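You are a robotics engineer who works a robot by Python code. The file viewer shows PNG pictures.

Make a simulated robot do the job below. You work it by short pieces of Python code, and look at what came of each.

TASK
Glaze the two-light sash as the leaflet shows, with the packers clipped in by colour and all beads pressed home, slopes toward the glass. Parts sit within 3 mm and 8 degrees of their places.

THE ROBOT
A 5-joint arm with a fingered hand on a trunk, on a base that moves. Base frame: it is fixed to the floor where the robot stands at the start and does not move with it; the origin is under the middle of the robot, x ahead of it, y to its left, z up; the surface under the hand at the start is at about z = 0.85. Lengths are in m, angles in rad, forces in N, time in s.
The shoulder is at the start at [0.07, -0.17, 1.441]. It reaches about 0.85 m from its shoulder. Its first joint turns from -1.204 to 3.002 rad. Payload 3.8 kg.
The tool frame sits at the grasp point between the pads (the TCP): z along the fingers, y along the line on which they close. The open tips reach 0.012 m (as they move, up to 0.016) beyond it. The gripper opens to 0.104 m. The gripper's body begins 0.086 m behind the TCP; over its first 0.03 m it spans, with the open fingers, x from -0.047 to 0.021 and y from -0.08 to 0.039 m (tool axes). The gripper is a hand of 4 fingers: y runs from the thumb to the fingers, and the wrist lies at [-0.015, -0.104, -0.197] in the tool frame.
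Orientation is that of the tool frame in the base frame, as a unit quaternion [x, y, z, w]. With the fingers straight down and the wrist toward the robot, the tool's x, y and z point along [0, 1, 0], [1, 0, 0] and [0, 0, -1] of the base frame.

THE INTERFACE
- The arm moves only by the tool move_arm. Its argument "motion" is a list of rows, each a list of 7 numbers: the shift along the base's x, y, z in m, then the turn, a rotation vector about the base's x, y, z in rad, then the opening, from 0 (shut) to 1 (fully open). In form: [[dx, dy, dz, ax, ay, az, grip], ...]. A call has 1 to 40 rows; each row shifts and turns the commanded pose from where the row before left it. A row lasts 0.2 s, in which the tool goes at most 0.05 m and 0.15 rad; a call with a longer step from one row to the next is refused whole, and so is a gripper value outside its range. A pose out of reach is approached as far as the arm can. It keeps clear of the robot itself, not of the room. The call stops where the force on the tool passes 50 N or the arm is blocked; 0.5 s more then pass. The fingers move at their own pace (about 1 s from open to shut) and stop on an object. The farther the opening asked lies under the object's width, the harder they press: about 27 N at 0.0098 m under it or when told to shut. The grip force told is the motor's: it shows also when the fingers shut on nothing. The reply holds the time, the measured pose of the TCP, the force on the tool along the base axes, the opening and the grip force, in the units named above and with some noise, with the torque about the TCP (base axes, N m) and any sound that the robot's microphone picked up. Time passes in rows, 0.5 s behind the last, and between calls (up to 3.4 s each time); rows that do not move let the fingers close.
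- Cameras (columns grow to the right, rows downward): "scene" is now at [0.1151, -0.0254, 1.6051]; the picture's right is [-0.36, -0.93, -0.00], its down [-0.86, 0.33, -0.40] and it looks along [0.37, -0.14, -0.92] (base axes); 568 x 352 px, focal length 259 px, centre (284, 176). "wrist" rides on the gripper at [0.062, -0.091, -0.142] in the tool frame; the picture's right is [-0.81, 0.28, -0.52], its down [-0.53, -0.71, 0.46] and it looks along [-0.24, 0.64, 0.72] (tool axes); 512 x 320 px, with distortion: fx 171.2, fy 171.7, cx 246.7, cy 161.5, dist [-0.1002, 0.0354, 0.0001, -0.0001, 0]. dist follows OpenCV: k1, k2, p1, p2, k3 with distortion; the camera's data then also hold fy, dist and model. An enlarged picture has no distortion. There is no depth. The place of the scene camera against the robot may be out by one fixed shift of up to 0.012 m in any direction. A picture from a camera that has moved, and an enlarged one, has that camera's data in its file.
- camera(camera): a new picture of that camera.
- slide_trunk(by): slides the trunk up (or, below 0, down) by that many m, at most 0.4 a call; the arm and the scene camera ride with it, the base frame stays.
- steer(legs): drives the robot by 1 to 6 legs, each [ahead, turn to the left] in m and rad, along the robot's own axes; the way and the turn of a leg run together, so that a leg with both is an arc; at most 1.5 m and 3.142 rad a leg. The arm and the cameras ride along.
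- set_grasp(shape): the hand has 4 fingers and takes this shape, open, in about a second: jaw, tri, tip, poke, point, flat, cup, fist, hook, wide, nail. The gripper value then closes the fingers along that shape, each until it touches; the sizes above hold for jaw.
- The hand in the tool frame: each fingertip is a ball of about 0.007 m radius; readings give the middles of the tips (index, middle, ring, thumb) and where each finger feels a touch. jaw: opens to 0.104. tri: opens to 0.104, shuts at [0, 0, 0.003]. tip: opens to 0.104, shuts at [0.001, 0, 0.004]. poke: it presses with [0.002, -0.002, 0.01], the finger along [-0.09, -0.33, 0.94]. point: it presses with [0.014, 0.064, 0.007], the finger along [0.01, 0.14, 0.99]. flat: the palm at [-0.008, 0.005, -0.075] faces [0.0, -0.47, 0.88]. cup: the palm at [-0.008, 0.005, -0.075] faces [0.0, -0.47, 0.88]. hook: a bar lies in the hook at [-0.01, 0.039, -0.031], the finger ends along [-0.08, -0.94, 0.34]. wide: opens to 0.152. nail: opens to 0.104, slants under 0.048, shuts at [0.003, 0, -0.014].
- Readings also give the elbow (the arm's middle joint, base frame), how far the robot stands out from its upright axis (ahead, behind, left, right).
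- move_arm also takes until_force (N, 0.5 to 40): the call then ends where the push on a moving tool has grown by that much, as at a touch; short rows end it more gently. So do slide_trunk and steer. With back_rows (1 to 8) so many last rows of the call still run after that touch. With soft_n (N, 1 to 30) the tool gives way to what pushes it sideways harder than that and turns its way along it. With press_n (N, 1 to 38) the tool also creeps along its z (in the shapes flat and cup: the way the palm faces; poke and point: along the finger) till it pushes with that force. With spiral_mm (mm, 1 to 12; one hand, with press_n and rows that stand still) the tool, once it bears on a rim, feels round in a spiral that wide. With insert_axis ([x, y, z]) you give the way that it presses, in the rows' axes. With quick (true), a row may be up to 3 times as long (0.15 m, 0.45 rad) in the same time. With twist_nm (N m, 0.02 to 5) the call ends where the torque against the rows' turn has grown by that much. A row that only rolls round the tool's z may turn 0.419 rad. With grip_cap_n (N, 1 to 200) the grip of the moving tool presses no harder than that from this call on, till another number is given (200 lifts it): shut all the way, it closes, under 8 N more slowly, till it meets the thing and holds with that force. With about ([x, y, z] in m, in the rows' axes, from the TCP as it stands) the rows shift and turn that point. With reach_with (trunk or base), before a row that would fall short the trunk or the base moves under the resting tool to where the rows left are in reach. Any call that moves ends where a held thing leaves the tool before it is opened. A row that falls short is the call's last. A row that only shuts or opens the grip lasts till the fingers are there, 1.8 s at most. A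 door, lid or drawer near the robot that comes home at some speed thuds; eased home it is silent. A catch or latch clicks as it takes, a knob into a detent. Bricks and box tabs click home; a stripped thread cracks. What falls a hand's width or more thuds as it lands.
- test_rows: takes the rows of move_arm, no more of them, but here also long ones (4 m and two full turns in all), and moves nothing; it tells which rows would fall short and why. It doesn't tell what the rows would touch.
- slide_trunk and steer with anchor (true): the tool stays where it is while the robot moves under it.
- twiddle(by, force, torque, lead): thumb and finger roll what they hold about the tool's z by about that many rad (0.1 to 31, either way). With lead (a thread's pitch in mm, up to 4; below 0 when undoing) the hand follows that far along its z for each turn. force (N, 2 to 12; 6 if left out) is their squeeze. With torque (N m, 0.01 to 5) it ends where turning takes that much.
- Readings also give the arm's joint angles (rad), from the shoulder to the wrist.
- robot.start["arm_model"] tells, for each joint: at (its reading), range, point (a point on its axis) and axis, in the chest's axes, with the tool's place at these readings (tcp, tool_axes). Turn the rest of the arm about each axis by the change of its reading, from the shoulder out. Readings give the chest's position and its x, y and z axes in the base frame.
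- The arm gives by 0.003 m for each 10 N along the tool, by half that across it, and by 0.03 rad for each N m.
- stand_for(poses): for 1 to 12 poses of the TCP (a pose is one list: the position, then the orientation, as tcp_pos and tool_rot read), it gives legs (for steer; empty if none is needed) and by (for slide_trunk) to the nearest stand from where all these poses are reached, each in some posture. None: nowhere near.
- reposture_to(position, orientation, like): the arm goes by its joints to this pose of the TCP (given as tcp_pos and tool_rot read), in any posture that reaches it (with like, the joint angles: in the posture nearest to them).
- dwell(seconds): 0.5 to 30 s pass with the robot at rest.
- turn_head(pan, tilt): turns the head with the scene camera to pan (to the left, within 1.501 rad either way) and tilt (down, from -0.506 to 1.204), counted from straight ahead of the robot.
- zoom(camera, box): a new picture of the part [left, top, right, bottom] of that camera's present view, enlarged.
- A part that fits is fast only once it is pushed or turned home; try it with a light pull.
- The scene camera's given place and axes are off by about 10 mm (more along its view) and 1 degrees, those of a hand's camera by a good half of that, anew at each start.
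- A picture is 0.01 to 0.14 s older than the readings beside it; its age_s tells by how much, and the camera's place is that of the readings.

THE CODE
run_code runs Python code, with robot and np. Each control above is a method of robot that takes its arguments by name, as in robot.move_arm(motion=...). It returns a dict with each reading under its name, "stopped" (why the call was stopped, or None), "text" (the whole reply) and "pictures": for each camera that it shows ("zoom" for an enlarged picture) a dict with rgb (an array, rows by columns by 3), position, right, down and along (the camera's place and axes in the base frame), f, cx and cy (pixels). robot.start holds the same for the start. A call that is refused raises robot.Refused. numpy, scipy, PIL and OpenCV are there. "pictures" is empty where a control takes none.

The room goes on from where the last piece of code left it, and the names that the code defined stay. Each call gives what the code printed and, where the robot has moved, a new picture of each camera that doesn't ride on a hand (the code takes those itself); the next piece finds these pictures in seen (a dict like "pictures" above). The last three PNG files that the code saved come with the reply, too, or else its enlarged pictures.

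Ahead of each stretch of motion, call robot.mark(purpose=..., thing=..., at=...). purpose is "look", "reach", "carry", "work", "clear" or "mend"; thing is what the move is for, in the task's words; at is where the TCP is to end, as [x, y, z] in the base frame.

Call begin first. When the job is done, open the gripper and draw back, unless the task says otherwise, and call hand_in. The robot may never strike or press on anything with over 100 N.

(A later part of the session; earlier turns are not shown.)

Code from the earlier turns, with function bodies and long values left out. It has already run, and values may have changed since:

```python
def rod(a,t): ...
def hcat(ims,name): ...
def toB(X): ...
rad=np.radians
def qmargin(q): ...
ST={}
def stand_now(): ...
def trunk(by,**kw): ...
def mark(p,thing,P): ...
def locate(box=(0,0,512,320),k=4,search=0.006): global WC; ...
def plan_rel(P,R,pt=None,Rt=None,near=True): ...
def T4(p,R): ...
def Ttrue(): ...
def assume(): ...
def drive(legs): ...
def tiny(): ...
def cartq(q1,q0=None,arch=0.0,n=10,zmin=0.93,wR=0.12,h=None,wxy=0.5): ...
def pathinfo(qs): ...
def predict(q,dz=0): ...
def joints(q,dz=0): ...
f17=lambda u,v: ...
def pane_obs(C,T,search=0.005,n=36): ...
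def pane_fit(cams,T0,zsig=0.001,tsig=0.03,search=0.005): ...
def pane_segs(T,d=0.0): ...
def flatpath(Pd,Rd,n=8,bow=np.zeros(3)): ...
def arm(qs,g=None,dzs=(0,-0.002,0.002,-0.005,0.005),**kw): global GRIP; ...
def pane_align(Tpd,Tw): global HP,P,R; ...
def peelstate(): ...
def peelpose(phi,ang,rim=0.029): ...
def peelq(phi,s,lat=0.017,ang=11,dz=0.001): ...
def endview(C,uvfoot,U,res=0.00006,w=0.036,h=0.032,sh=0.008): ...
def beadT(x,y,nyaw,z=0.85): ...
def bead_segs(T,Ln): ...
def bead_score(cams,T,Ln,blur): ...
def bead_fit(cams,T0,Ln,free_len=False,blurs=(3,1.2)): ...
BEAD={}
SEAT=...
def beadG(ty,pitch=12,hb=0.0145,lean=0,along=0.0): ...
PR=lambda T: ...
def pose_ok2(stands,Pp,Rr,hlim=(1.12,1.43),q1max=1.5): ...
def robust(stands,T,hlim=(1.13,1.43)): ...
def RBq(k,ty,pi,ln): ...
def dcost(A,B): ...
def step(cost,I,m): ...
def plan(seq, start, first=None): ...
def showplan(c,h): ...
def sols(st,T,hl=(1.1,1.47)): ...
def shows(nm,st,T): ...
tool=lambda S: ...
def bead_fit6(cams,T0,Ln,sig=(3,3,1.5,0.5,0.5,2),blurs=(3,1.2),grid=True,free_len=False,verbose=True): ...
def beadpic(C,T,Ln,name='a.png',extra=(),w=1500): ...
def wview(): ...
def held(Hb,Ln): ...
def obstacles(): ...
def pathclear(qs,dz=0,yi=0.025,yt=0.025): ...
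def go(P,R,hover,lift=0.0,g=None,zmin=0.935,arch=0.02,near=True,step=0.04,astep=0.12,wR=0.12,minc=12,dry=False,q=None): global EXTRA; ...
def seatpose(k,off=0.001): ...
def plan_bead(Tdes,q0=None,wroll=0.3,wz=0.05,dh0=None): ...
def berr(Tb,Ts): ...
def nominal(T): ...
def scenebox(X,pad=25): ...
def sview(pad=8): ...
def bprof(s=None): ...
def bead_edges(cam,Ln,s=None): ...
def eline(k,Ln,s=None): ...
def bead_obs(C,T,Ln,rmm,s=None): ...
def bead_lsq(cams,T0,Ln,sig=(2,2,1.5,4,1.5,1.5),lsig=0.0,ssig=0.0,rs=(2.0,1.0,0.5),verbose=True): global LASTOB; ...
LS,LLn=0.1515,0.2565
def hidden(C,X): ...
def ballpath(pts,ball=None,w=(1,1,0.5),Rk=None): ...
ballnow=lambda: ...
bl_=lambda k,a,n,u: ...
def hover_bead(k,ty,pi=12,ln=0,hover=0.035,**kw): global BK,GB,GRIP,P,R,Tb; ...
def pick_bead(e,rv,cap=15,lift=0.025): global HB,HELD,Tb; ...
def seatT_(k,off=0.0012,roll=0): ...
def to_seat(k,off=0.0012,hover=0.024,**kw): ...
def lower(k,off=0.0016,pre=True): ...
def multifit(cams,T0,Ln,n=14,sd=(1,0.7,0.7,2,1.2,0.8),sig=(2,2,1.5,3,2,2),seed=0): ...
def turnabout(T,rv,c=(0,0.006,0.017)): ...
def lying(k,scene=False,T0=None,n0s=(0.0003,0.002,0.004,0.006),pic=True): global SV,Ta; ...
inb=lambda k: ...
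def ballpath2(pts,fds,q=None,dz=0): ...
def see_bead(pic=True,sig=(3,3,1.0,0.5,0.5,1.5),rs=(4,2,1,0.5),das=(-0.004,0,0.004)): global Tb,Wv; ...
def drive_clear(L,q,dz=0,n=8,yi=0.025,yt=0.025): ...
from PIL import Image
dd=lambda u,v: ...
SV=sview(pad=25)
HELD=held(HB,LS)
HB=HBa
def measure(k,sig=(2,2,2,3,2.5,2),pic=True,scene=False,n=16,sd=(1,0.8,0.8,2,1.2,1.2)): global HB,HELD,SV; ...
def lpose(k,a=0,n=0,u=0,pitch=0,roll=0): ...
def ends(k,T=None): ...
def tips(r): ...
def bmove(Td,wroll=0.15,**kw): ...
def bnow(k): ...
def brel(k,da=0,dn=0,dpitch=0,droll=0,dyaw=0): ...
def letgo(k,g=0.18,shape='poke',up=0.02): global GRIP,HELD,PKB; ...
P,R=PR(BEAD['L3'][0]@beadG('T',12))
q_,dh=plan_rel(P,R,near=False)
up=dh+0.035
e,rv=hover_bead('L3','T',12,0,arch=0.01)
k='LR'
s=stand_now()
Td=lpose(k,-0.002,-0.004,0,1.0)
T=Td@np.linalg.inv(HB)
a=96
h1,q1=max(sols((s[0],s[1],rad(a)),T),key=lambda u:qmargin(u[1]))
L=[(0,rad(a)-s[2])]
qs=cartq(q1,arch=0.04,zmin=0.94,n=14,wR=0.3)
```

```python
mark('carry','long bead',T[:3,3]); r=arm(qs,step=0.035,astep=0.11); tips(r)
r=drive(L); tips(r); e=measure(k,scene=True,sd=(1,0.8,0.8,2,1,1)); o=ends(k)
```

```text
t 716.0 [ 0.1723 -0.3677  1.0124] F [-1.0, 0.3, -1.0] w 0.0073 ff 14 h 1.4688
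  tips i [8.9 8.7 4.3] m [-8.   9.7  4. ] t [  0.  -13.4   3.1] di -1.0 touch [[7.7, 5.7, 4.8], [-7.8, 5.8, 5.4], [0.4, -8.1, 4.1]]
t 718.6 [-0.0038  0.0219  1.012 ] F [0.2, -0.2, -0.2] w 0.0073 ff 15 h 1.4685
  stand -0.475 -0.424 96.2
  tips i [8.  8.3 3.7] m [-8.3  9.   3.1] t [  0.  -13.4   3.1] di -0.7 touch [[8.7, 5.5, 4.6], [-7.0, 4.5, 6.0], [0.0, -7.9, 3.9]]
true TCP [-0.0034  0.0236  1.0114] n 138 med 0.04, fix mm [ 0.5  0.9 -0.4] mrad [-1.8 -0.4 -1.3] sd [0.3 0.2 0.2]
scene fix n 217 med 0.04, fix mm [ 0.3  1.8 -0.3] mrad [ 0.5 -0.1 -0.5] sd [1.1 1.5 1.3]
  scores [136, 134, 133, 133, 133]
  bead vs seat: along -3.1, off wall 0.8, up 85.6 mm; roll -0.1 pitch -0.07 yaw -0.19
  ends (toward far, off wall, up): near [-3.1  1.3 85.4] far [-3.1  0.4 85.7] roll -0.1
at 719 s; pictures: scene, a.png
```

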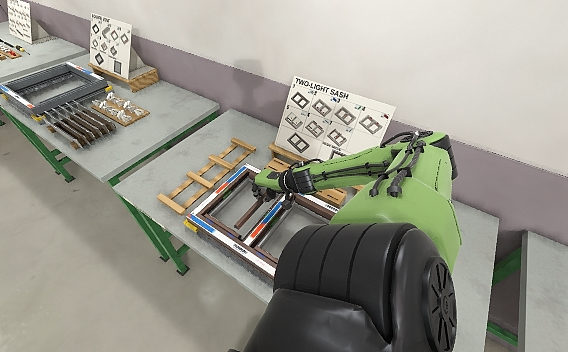

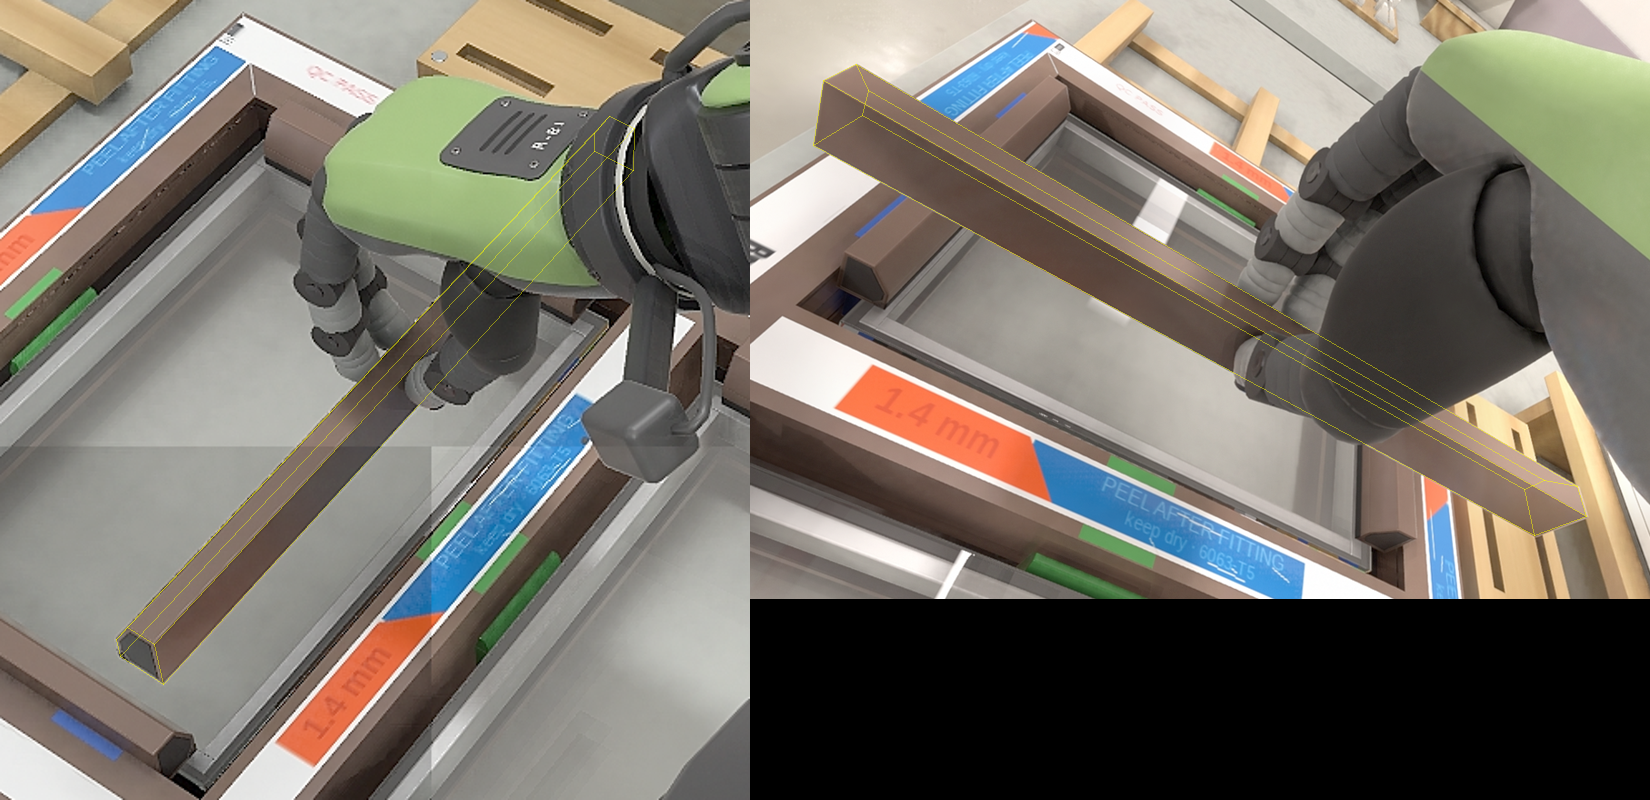

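```python
for kw in (dict(da=0.004),dict(dn=0.004),dict(droll=-2)):
    print(kw); plan_bead(brel(k,**kw),wroll=2,wz=0.001)
tiny()
```

```text
{'da': 0.004}
  plan: err mm [-0. -0.] deg [ 0. -0. -0.] dh -0.0001 s 1.3
{'dn': 0.004}
  plan: err mm [-0. -0.] deg [ 0. -0. -0.] dh -0.0053 s 1.3
{'droll': -2}
  plan: err mm [ 0. -0.] deg [ 0. -0. -0.] dh -0.0103 s 1.2
at 719 s; pictures: a.png
```

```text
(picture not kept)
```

```python
def M(n=6,pic=True,sd=(0.5,0.5,0.5,1,0.5,0.7)):
    global e,o
    e=measure(k,scene=True,n=n,sd=sd,pic=pic); o=ends(k)
q,dh=plan_bead(lpose(k,-0.002,-0.0033,0,0.8,roll=-0.5),wroll=1,wz=0.02); r=arm([q],step=0.004); tips(r); M(8,False)
if max(o['near'][1],o['far'][1])<-0.3:
    mark('work','long bead',(lpose(k,0,0,0.007)@np.linalg.inv(HB))[:3,3])
    r=trunk(0.03-e[2]); assume(); r=trunk(0.0172-bnow(k)['u'],until_force=3); tips(r); M(8)
else: tiny()
```

```text
plan: err mm [0. 0.] deg [-0.  0.  0.] dh -0.0847 s 1.3
t 719.8 [-0.0014  0.0186  1.0113] F [0.4, 0.3, -0.7] w 0.0073 ff 15 h 1.4686
  tips i [8.  8.3 3.7] m [-8.3  9.   3.1] t [  0.  -13.4   3.1] di -0.7 touch [[8.7, 5.0, 4.5], [-7.1, 4.9, 5.2], [0.0, -7.7, 4.2]]
true TCP [-0.0006  0.0202  1.0105] n 141 med 0.04, fix mm [ 0.1 -0.2 -0.7] mrad [-1.1 -0.6 -1. ] sd [0.3 0.1 0.2]
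scene fix n 220 med 0.04, fix mm [ 0.3  2.1 -0.3] mrad [ 0.5 -0.1 -0.6] sd [1.1 1.5 1.3]
  scores [132, 132, 131, 131, 131]
  bead vs seat: along -0.7, off wall -2.9, up 85.1 mm; roll -0.3 pitch 0.51 yaw -0.29
  ends (toward far, off wall, up): near [-0.7 -2.3 86.2] far [-0.7 -3.6 83.9] roll -0.3
t 721.1 [-0.002   0.0188  0.9548] F [0.6, -0.4, -0.7] w 0.0073 ff 15 h 1.4124
t 722.7 [-0.0018  0.0183  0.945 ] F [0.1, 1.3, 1.2] w 0.0083 ff 15 h 1.3998 the force on the tool changed by as much as was asked; the c
  tips i [9.3 9.9 3.3] m [-8.7  9.   3. ] t [  0.5 -13.    2.2] di 0.9 touch [[8.4, 6.7, 4.9], [-8.4, 5.1, 6.3], [0.6, -7.4, 3.3]]
true TCP [-0.0012  0.0206  0.9442] n 128 med 0.05, fix mm [ 0.2  0.5 -0.4] mrad [-0.3 -0.2 -1.2] sd [0.2 0.2 0.2]
scene fix n 215 med 0.03, fix mm [ 0.1  2.  -0.3] mrad [ 0.6 -0.2 -0.6] sd [1.  1.4 1.2]
  scores [28, 22, 20, 20, 20]
  bead vs seat: along -0.1, off wall -2.3, up 19.8 mm; roll 0.3 pitch -0.48 yaw -0.33
  ends (toward far, off wall, up): near [-0.1 -1.6 18.7] far [-0.1 -3.1 20.9] roll 0.3
at 723 s; pictures: scene, a.png
```

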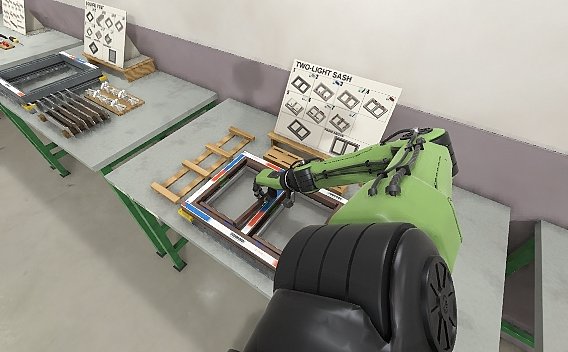

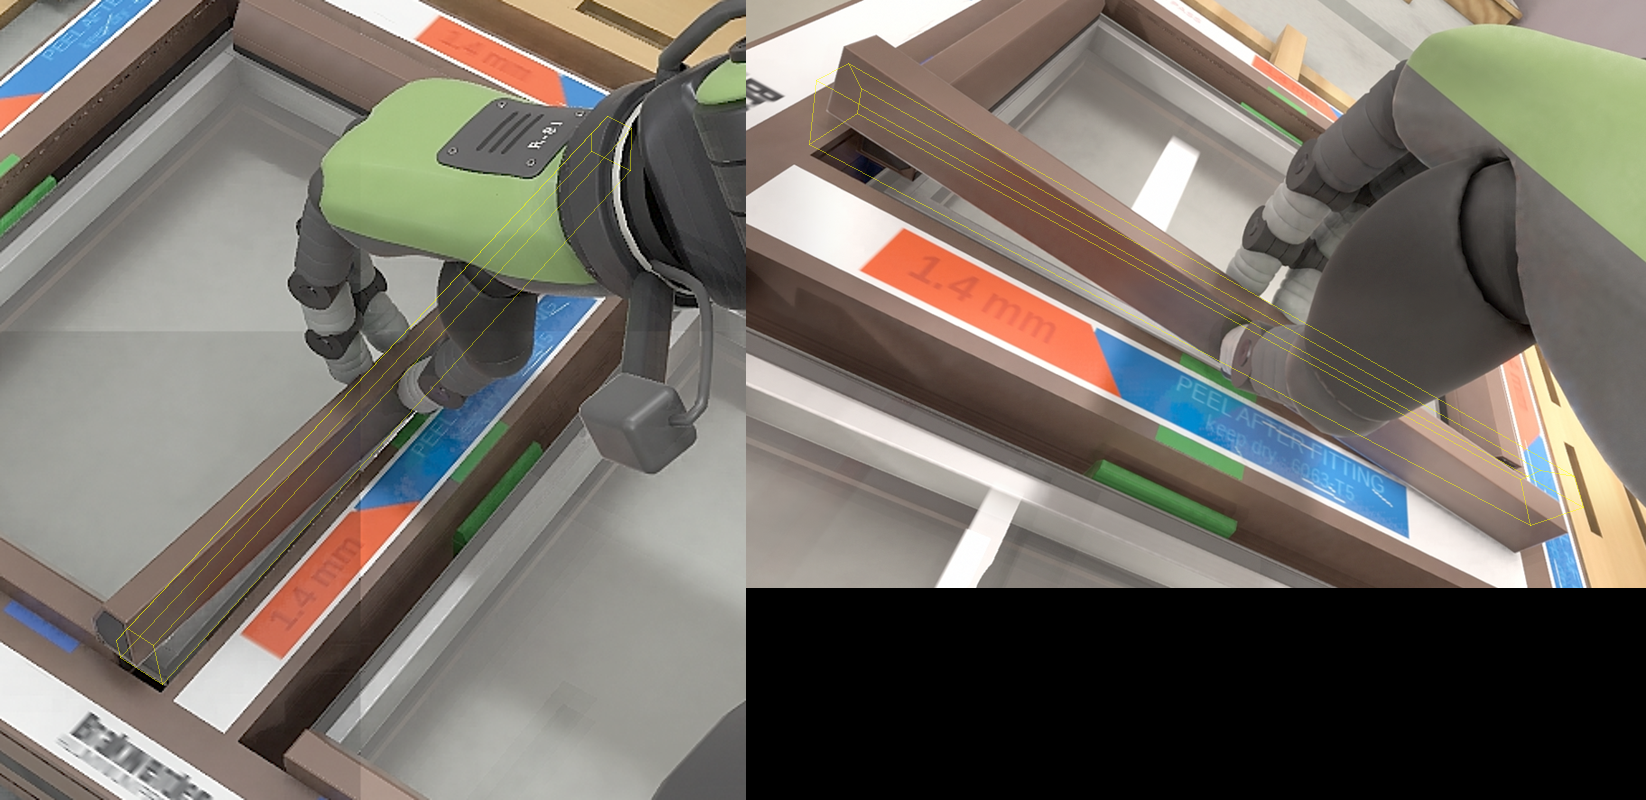

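```python
T0=turnabout(Ttrue()@HB,[0,2,-3]); out=multifit([WC,SV],T0,LLn,n=20,sd=(1,1,1,2,1,1.2),sig=(3,3,3,4,3,3))
for s_,T in out[:3]: print('%.1f'%s_,end=''); berr(T,SEAT[k])
HB=np.linalg.inv(Ttrue())@out[0][1]; HELD=held(HB,LLn); o=ends(k)
hcat([beadpic(SV,out[0][1],LLn,None,w=800),beadpic(WC,out[0][1],LLn,None,w=900)],'a.png')
```

```text
135.7  bead vs seat: along -2.6, off wall -2.8, up 19.5 mm; roll -2.5 pitch 2.00 yaw -4.19
135.7  bead vs seat: along -2.6, off wall -2.8, up 19.5 mm; roll -2.5 pitch 2.00 yaw -4.19
135.6  bead vs seat: along -2.6, off wall -2.8, up 19.5 mm; roll -2.5 pitch 2.00 yaw -4.18
  ends (toward far, off wall, up): near [-2.2  6.7 23.7] far [ -3.  -12.2  15.2] roll -2.5
at 723 s; pictures: a.png
```

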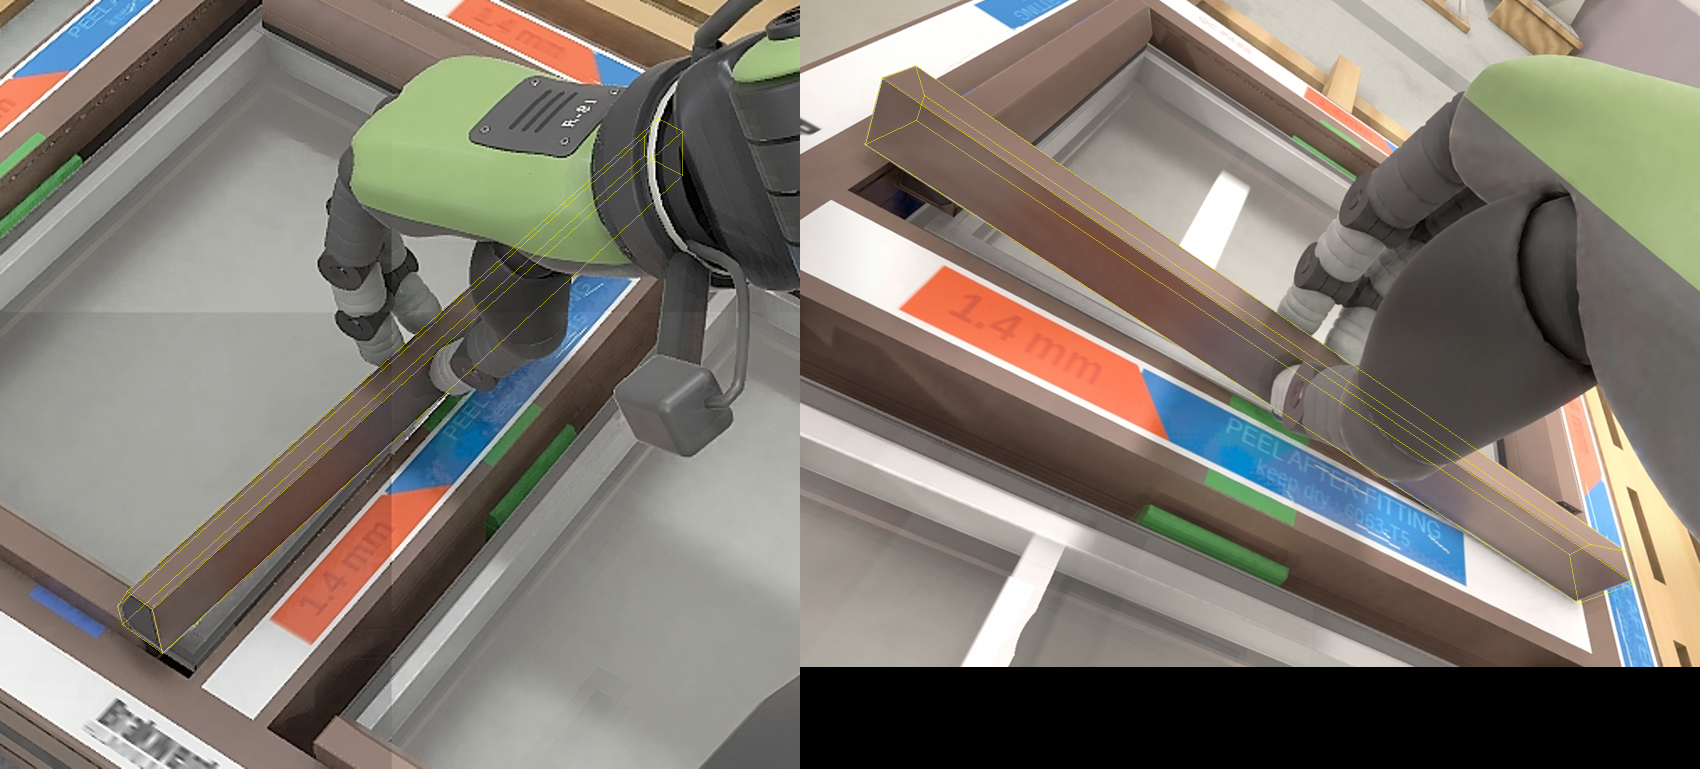

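```python
def lp(a,n,u,pitch,yaw=0,roll=0): return lpose(k,a,n,u,pitch,roll)@T4([0,0,0],rod(np.array([0,0,1.]),rad(yaw)))
def bpath(Ts,wroll=0.15,**kw):
    qs=[]; q=None
    for T in Ts: q,dh=plan_bead(T,q0=q,wroll=wroll,wz=3,dh0=0); qs.append(q)
    kw.setdefault('step',0.003); r=arm(qs,**kw); tips(r); return r
mark('mend','long bead',(lp(-0.002,-0.007,0.0175,1.0,-2)@np.linalg.inv(HB))[:3,3])
r=bpath([lp(-0.0026,-0.004,0.0215,1.9,-3.7,-2.5),lp(-0.002,-0.007,0.021,1.4,-2,-2.5),lp(-0.002,-0.007,0.0178,1.0,-2,-2.5)])
def M(n=6,pic=True,sd=(0.5,0.5,0.5,1,0.5,0.7)):
    global e,o,HB,HELD,SV
    locate((0,0,512,320)); SV=sview(pad=15); T0=Ttrue()@HB; out=multifit([WC,SV],T0,LLn,n=n,sd=sd,sig=(2,2,2,3,2.5,2))
    if out[0][0]<90:
        for rv in ([0,0.8,-2],[0,-0.8,2],[0,1.5,-4],[0,-1.5,4]): out+=multifit([WC,SV],turnabout(T0,rv),LLn,n=5,sd=(1,0.7,0.7,1.5,0.8,0.7),sig=(3,3,3,3,3,3))
        out.sort(key=lambda o:-o[0])
    print('  scores',[round(o[0]) for o in out[:4]]); T=out[0][1]; HB=np.linalg.inv(Ttrue())@T; HELD=held(HB,LLn); e=berr(T,SEAT[k]); o=ends(k)
    if pic: hcat([beadpic(SV,T,LLn,None,w=800),beadpic(WC,T,LLn,None,w=900)],'a.png')
M(8)
```

```text
plan: err mm [-0.  0.] deg [-0.5  0.   0. ] dh 0.0000 s 1.2
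  plan: err mm [0. 0.] deg [-0.9  0.   0. ] dh 0.0000 s 1.2
  plan: err mm [0. 0.] deg [-0.3  0.   0. ] dh 0.0000 s 1.2
t 724.4 [-0.0021  0.0135  0.9423] F [-0.2, -0.6, -0.2] w 0.0082 ff 15 h 1.4000
  tips i [ 8.1 10.4  3.6] m [-8.7  9.   3. ] t [ -0.2 -12.5   2.3] di 1.4 touch [[9.2, 5.1, 4.2], [-8.6, 4.7, 4.7], [0.5, -8.7, 4.1]]
true TCP [-0.0011  0.016   0.9419] n 114 med 0.04, fix mm [0.5 0.6 0.3] mrad [ 1.2  0.7 -1.1] sd [0.2 0.2 0.2]
scene fix n 203 med 0.02, fix mm [-0.1  1.5  0.1] mrad [ 0.7 -0.2 -0.5] sd [1.  1.4 1.2]
  scores [94, 93, 93, 92]
  bead vs seat: along -0.8, off wall -7.5, up 16.6 mm; roll -4.1 pitch -0.19 yaw -0.89
  ends (toward far, off wall, up): near [-0.8 -5.5 16.1] far [-0.9 -9.5 17.1] roll -4.1
at 724 s; pictures: scene, a.png
```

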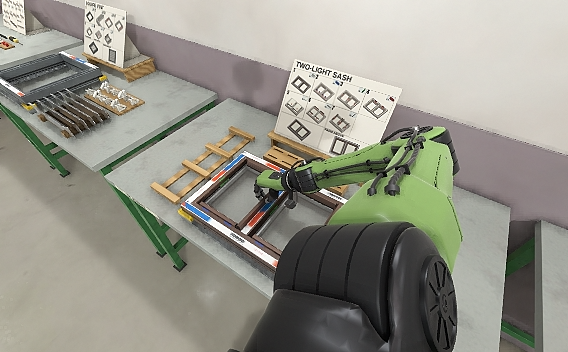

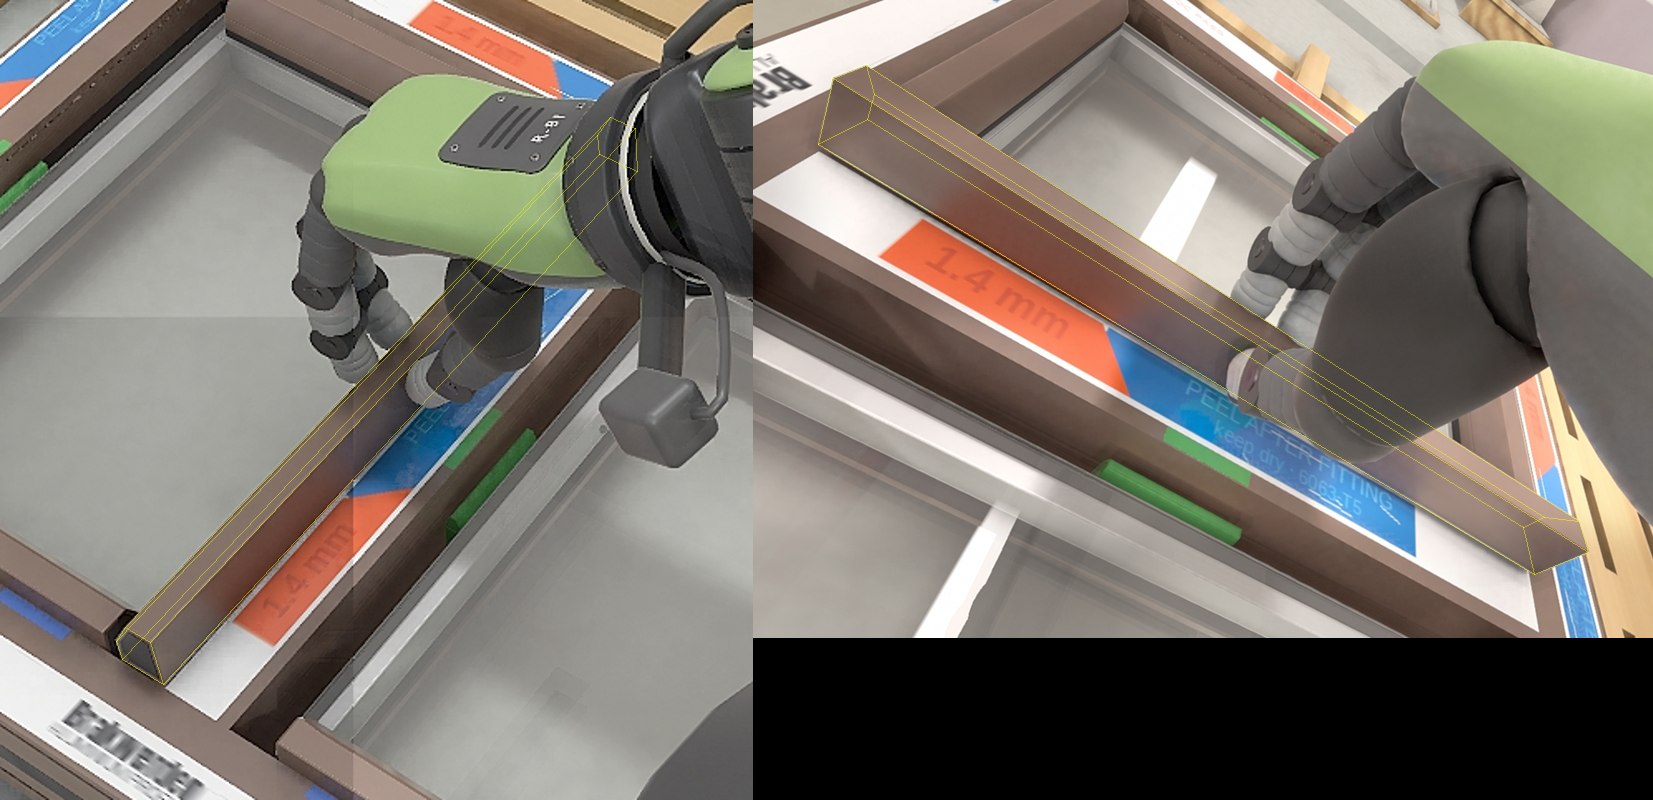

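```python
mark('work','long bead',(lpose(k,0,0,0.007)@np.linalg.inv(HB))[:3,3])
r=bpath([lp(-0.002,-0.003,0.0175,0.4,-0.3,-3),lp(-0.0025,0.0022,0.0175,0.7,0,-1.5)],until_force=5); M(8)
```

```text
plan: err mm [-0. -0.] deg [ 0.1 -0.  -0. ] dh -0.0000 s 1.2
  plan: err mm [-0. -0.] deg [ 0.1 -0.  -0. ] dh -0.0000 s 1.3
t 725.7 [-0.0032  0.0234  0.9453] F [-1.8, -1.9, -1.0] w 0.0079 ff 15 h 1.3994
  tips i [8.  9.4 4.1] m [-8.7  9.   3. ] t [  0.6 -13.3   2.8] di 0.4 touch [[9.3, 4.9, 4.9], [-9.0, 3.7, 4.4], [0.4, -7.9, 3.9]]
true TCP [-0.002   0.0236  0.9435] n 128 med 0.04, fix mm [ 0.7  0.  -0.6] mrad [-1.2 -0.4 -0.3] sd [0.2 0.2 0.2]
scene fix n 216 med 0.03, fix mm [ 0.3  2.2 -0.3] mrad [ 0.4 -0.1 -0.6] sd [1.  1.4 1.2]
  scores [119, 118, 118, 118]
  bead vs seat: along -1.6, off wall 0.6, up 17.8 mm; roll -2.2 pitch 0.25 yaw -0.10
  ends (toward far, off wall, up): near [-1.6  0.8 18.3] far [-1.7  0.4 17.2] roll -2.2
at 726 s; pictures: scene, a.png
```

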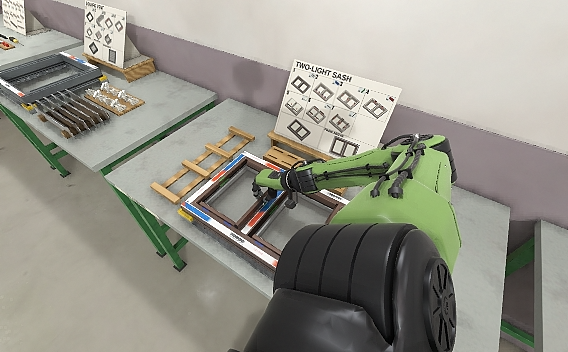

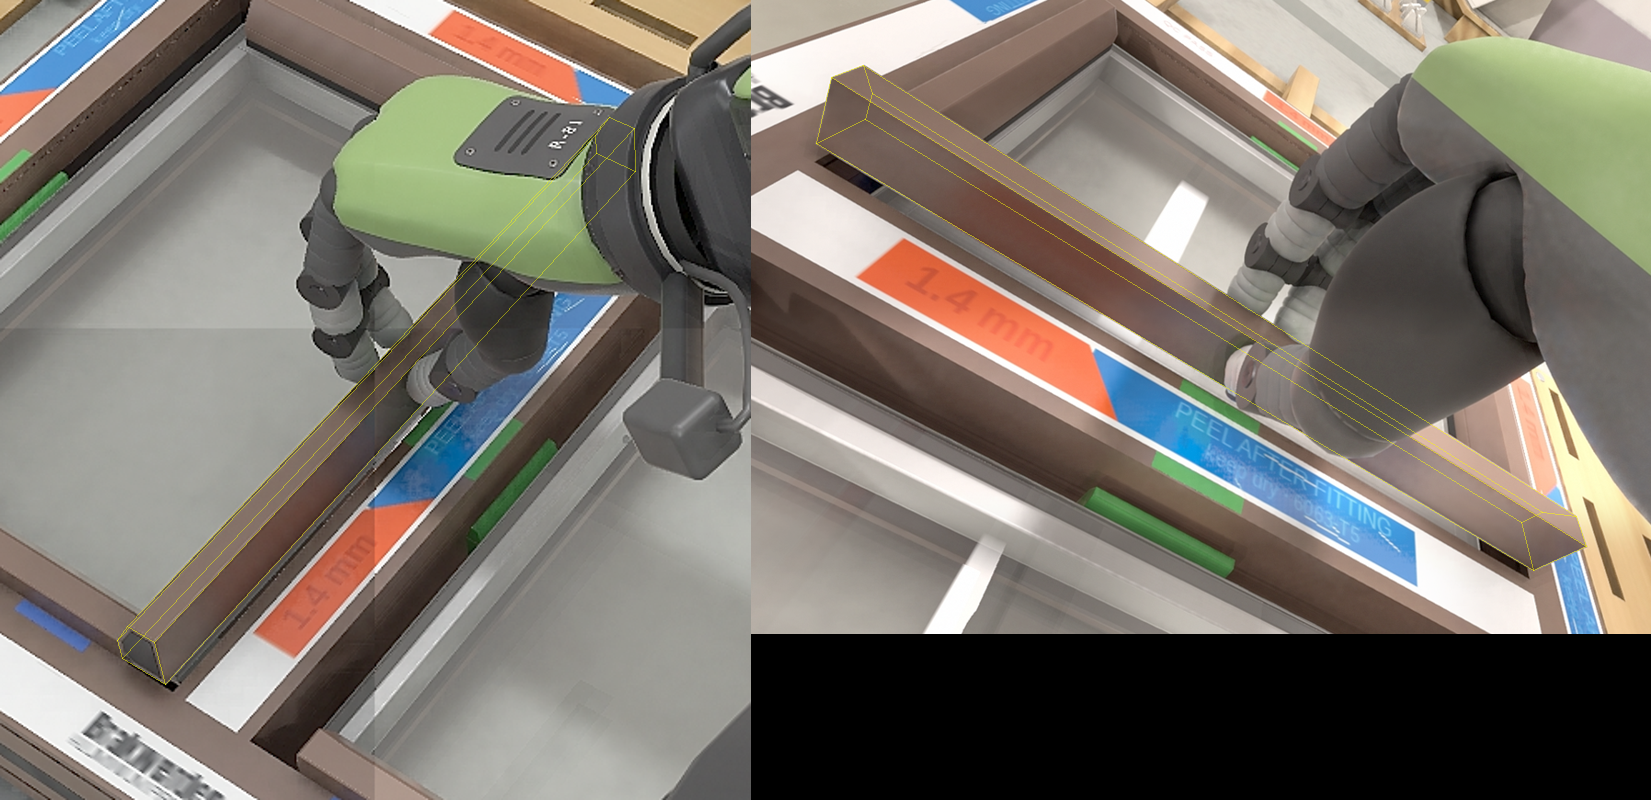

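```python
r=trunk(-0.0058,until_force=5); tips(r); M(5,False)
if o['far'][2]<12 and min(o['near'][1],o['far'][1])>-0.6:
    q,dh=plan_bead(brel(k,da=0.0014-o['far'][0]/1000),wroll=1,wz=1); r=arm([q],step=0.002,until_force=4); tips(r); M(5)
else: M(3)
```

```text
t 726.6 [-0.0031  0.0217  0.9398] F [-0.8, -3.7, 1.6] w 0.0079 ff 15 h 1.3956
  tips i [8.  9.4 4.1] m [-8.9  8.1  3.3] t [  0.2 -14.    3. ] di 1.3 touch [[7.6, 4.1, 5.4], [-7.3, 3.9, 5.0], [-0.7, -8.8, 3.2]]
true TCP [-0.0021  0.0237  0.9391] n 129 med 0.05, fix mm [ 0.4  0.5 -0.3] mrad [ 0.1 -0.7  0.1] sd [0.2 0.2 0.2]
scene fix n 219 med 0.03, fix mm [ 0.1  2.1 -0.2] mrad [ 0.4 -0.1 -0.6] sd [1.  1.4 1.2]
  scores [119, 99, 99, 99]
  bead vs seat: along -1.7, off wall 0.9, up 13.4 mm; roll 0.4 pitch -0.09 yaw -0.26
  ends (toward far, off wall, up): near [-1.7  1.5 13.2] far [-1.7  0.3 13.6] roll 0.4
true TCP [-0.0021  0.0237  0.9391] n 128 med 0.04, fix mm [ 0.4  0.5 -0.3] mrad [ 0.2 -0.8  0. ] sd [0.2 0.2 0.2]
scene fix n 219 med 0.03, fix mm [ 0.1  2.1 -0.2] mrad [ 0.4 -0.1 -0.6] sd [1.  1.4 1.2]
  scores [121, 119, 101]
  bead vs seat: along -1.7, off wall 0.9, up 13.4 mm; roll 0.4 pitch -0.09 yaw -0.26
  ends (toward far, off wall, up): near [-1.7  1.5 13.2] far [-1.7  0.3 13.6] roll 0.4
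at 727 s; pictures: scene, a.png
```

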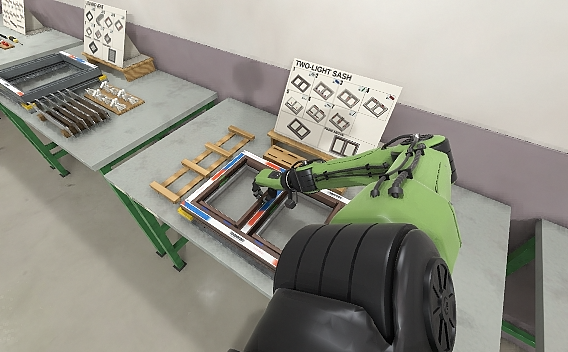

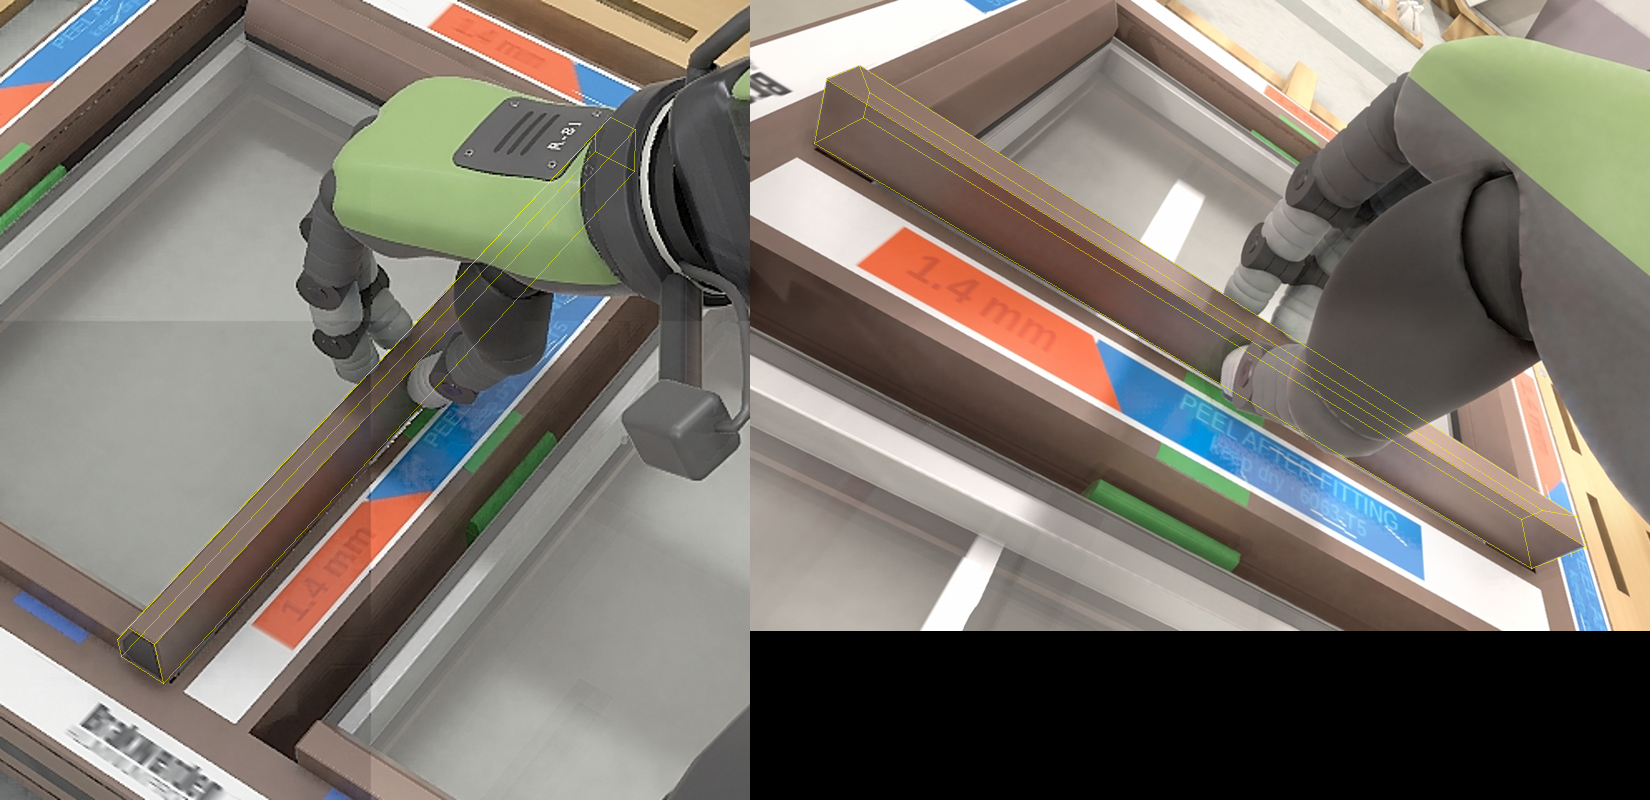

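```python
r=trunk(-0.003,until_force=6); tips(r); M(6,False)
if o['far'][2]<12 and min(o['near'][1],o['far'][1])>-0.6:
    q,dh=plan_bead(brel(k,da=0.0014-o['far'][0]/1000),wroll=1,wz=1); r=arm([q],step=0.002,until_force=4); tips(r); M(6)
else: M(3)
```

```text
t 727.3 [-0.0033  0.023   0.9362] F [-0.5, -4.4, 2.2] w 0.0078 ff 15 h 1.3927
  tips i [8.  9.4 4.1] m [-8.9  8.1  3.3] t [  0.2 -14.    3. ] di 1.3 touch [[8.0, 4.4, 4.9], [-7.9, 3.9, 5.2], [-1.3, -9.0, 3.8]]
true TCP [-0.002   0.0238  0.9355] n 128 med 0.05, fix mm [ 1.2  0.2 -0.3] mrad [-0.3 -0.8 -0.7] sd [0.2 0.2 0.2]
scene fix n 216 med 0.03, fix mm [ 0.1  2.1 -0.6] mrad [ 0.6 -0.2 -0.7] sd [1.  1.4 1.3]
  scores [107, 106, 106, 105]
  bead vs seat: along -2.2, off wall 1.2, up 9.6 mm; roll 0.5 pitch 1.69 yaw -0.19
  ends (toward far, off wall, up): near [-2.1  1.6 13.4] far [-2.2  0.8  5.9] roll 0.5
  plan: err mm [-0. -0.] deg [ 0.1 -0.  -0. ] dh 0.0001 s 1.3
t 728.1 [-0.0002  0.0217  0.936 ] F [-2.3, -3.5, 1.1] w 0.0078 ff 15 h 1.3928
  tips i [8.  9.4 4.1] m [-7.2  8.3  3.1] t [  0.2 -14.    3. ] di 1.1 touch [[9.0, 4.1, 5.2], [-7.6, 4.0, 3.9], [-0.7, -8.7, 3.5]]
true TCP [0.0003 0.0238 0.9356] n 131 med 0.05, fix mm [ 1.4 -0.2 -0.5] mrad [ 0.2 -0.1 -2.9] sd [0.2 0.2 0.2]
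scene fix n 215 med 0.03, fix mm [ 0.1  2.  -0.4] mrad [ 0.6 -0.3 -0.6] sd [1.  1.4 1.3]
  scores [100, 99, 98, 97]
  bead vs seat: along -0.0, off wall 1.4, up 9.3 mm; roll 0.3 pitch 1.72 yaw -0.11
  ends (toward far, off wall, up): near [ 0.   1.7 13.1] far [-0.1  1.2  5.5] roll 0.3
at 728 s; pictures: scene, a.png
```

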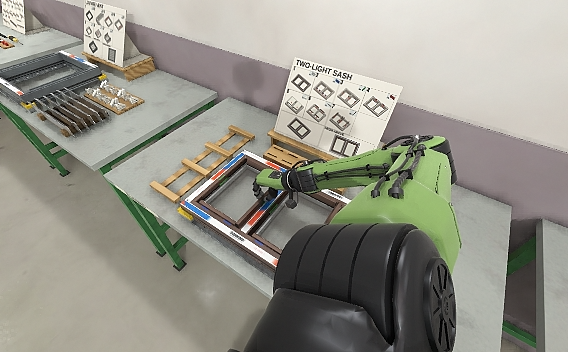

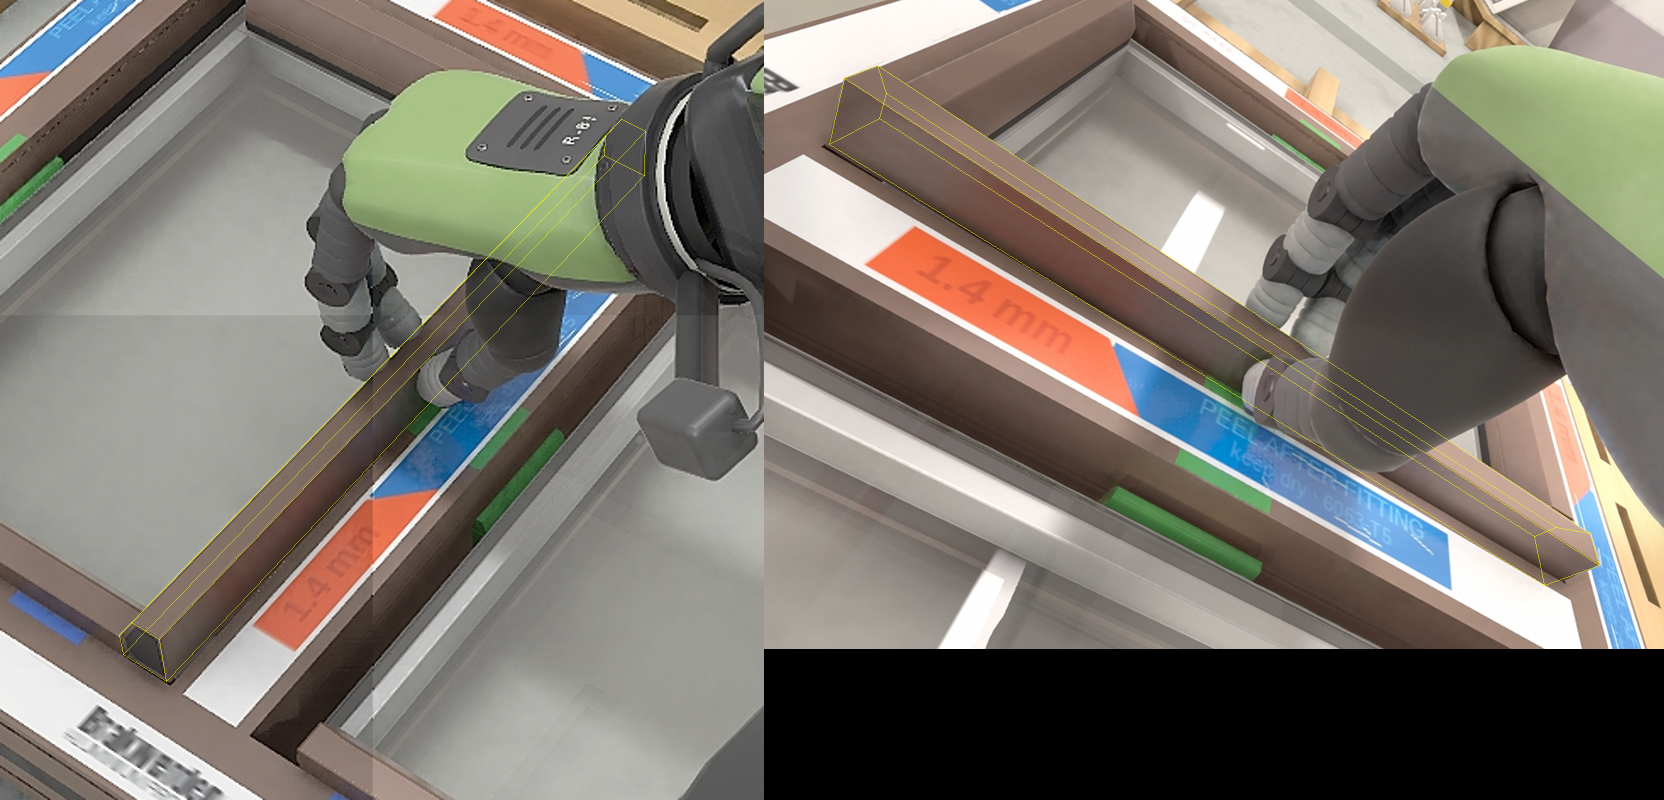

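```python
def closeup(cam,X,half=14,size=700):
    C=robot.camera(camera=cam)['pictures'][cam]
    v=toB(np.array(X,float))-np.array(C['position']); x,y,z=[v@np.array(C[a]) for a in ('right','down','along')]; x/=z; y/=z
    if 'dist' in C: k1,k2=C['dist'][:2]; r2=x*x+y*y; s_=1+k1*r2+k2*r2*r2; x*=s_; y*=s_
    u,w=C['cx']+C['f']*x,C['cy']+C['f']*y; H,W_=np.asarray(C['rgb']).shape[:2]
    box=[max(0,u-half*1.6),max(0,w-half),min(W_,u+half*1.6),min(H,w+half)]
    Z=robot.zoom(camera=cam,box=[int(b) for b in box])['pictures']['zoom']; im=Image.fromarray(np.asarray(Z['rgb']).astype(np.uint8))
    return im.resize((size,int(size*im.size[1]/im.size[0])),Image.LANCZOS)
def sheet(ims,name='a.png',cols=2):
    w=max(i.size[0] for i in ims); h=max(i.size[1] for i in ims); W=Image.new('RGB',(w*cols,h*((len(ims)+cols-1)//cols)))
    for i,im in enumerate(ims): W.paste(im,((i%cols)*w,(i//cols)*h))
    W.save(name)
sheet([closeup('wrist',[-0.128,0.022,0.92],22,850),closeup('scene',[-0.128,0.022,0.92],12,850)])
```

```text
at 728 s; pictures: a.png
```

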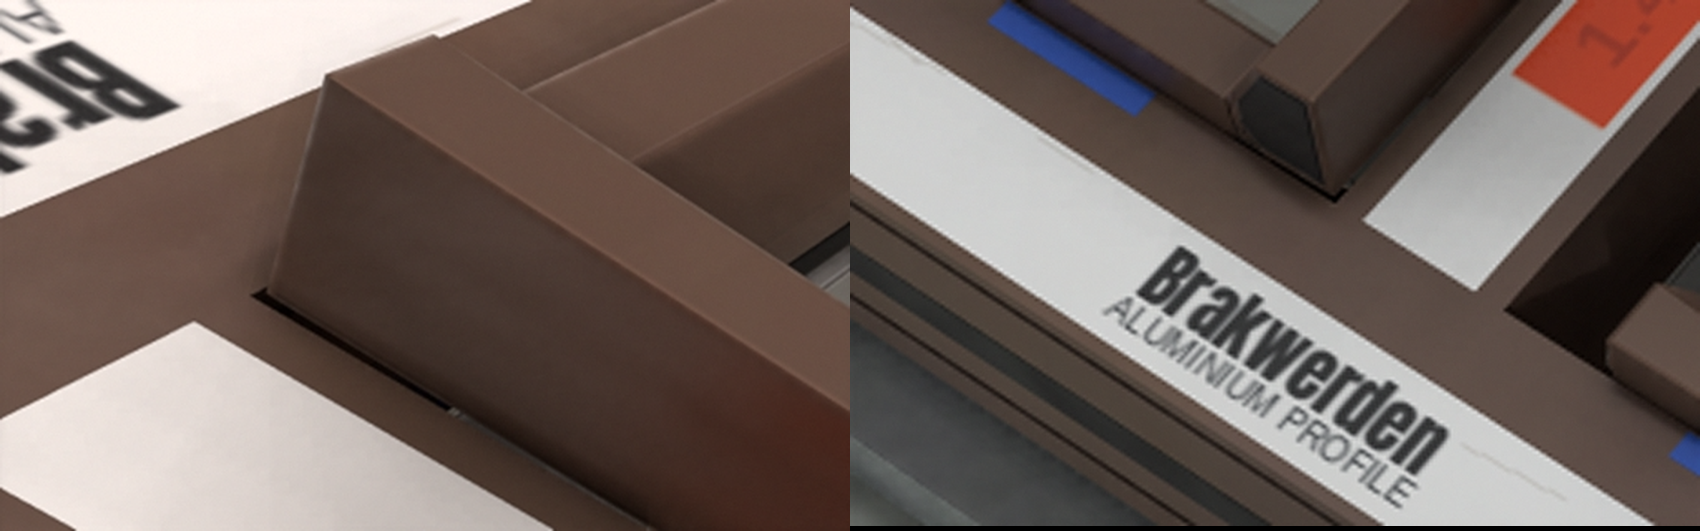

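```python
r=trunk(-0.004,until_force=6); tips(r); M(6)
```

```text
t 729.2 [-0.0005  0.0223  0.9342] F [-1.4, -5.4, 1.6] w 0.0078 ff 16 h 1.3888 the force on the tool changed by as much as was asked; the c
  tips i [8.  9.4 4.1] m [-7.2  8.3  3.1] t [  0.2 -14.    3. ] di 1.1 touch [[7.7, 3.9, 4.5], [-7.8, 3.2, 4.2], [-1.0, -8.7, 4.3]]
true TCP [0.0003 0.0239 0.9334] n 128 med 0.05, fix mm [ 0.4  0.1 -0.2] mrad [-0.   0.1 -1.2] sd [0.2 0.2 0.2]
scene fix n 219 med 0.03, fix mm [ 0.   2.  -0.3] mrad [ 0.6 -0.2 -0.6] sd [0.9 1.4 1.2]
  scores [103, 102, 102, 101]
  bead vs seat: along 0.1, off wall 1.4, up 7.2 mm; roll 0.3 pitch 0.85 yaw -0.10
  ends (toward far, off wall, up): near [0.1 1.6 9.1] far [0.1 1.2 5.3] roll 0.3
at 729 s; pictures: scene, a.png
```

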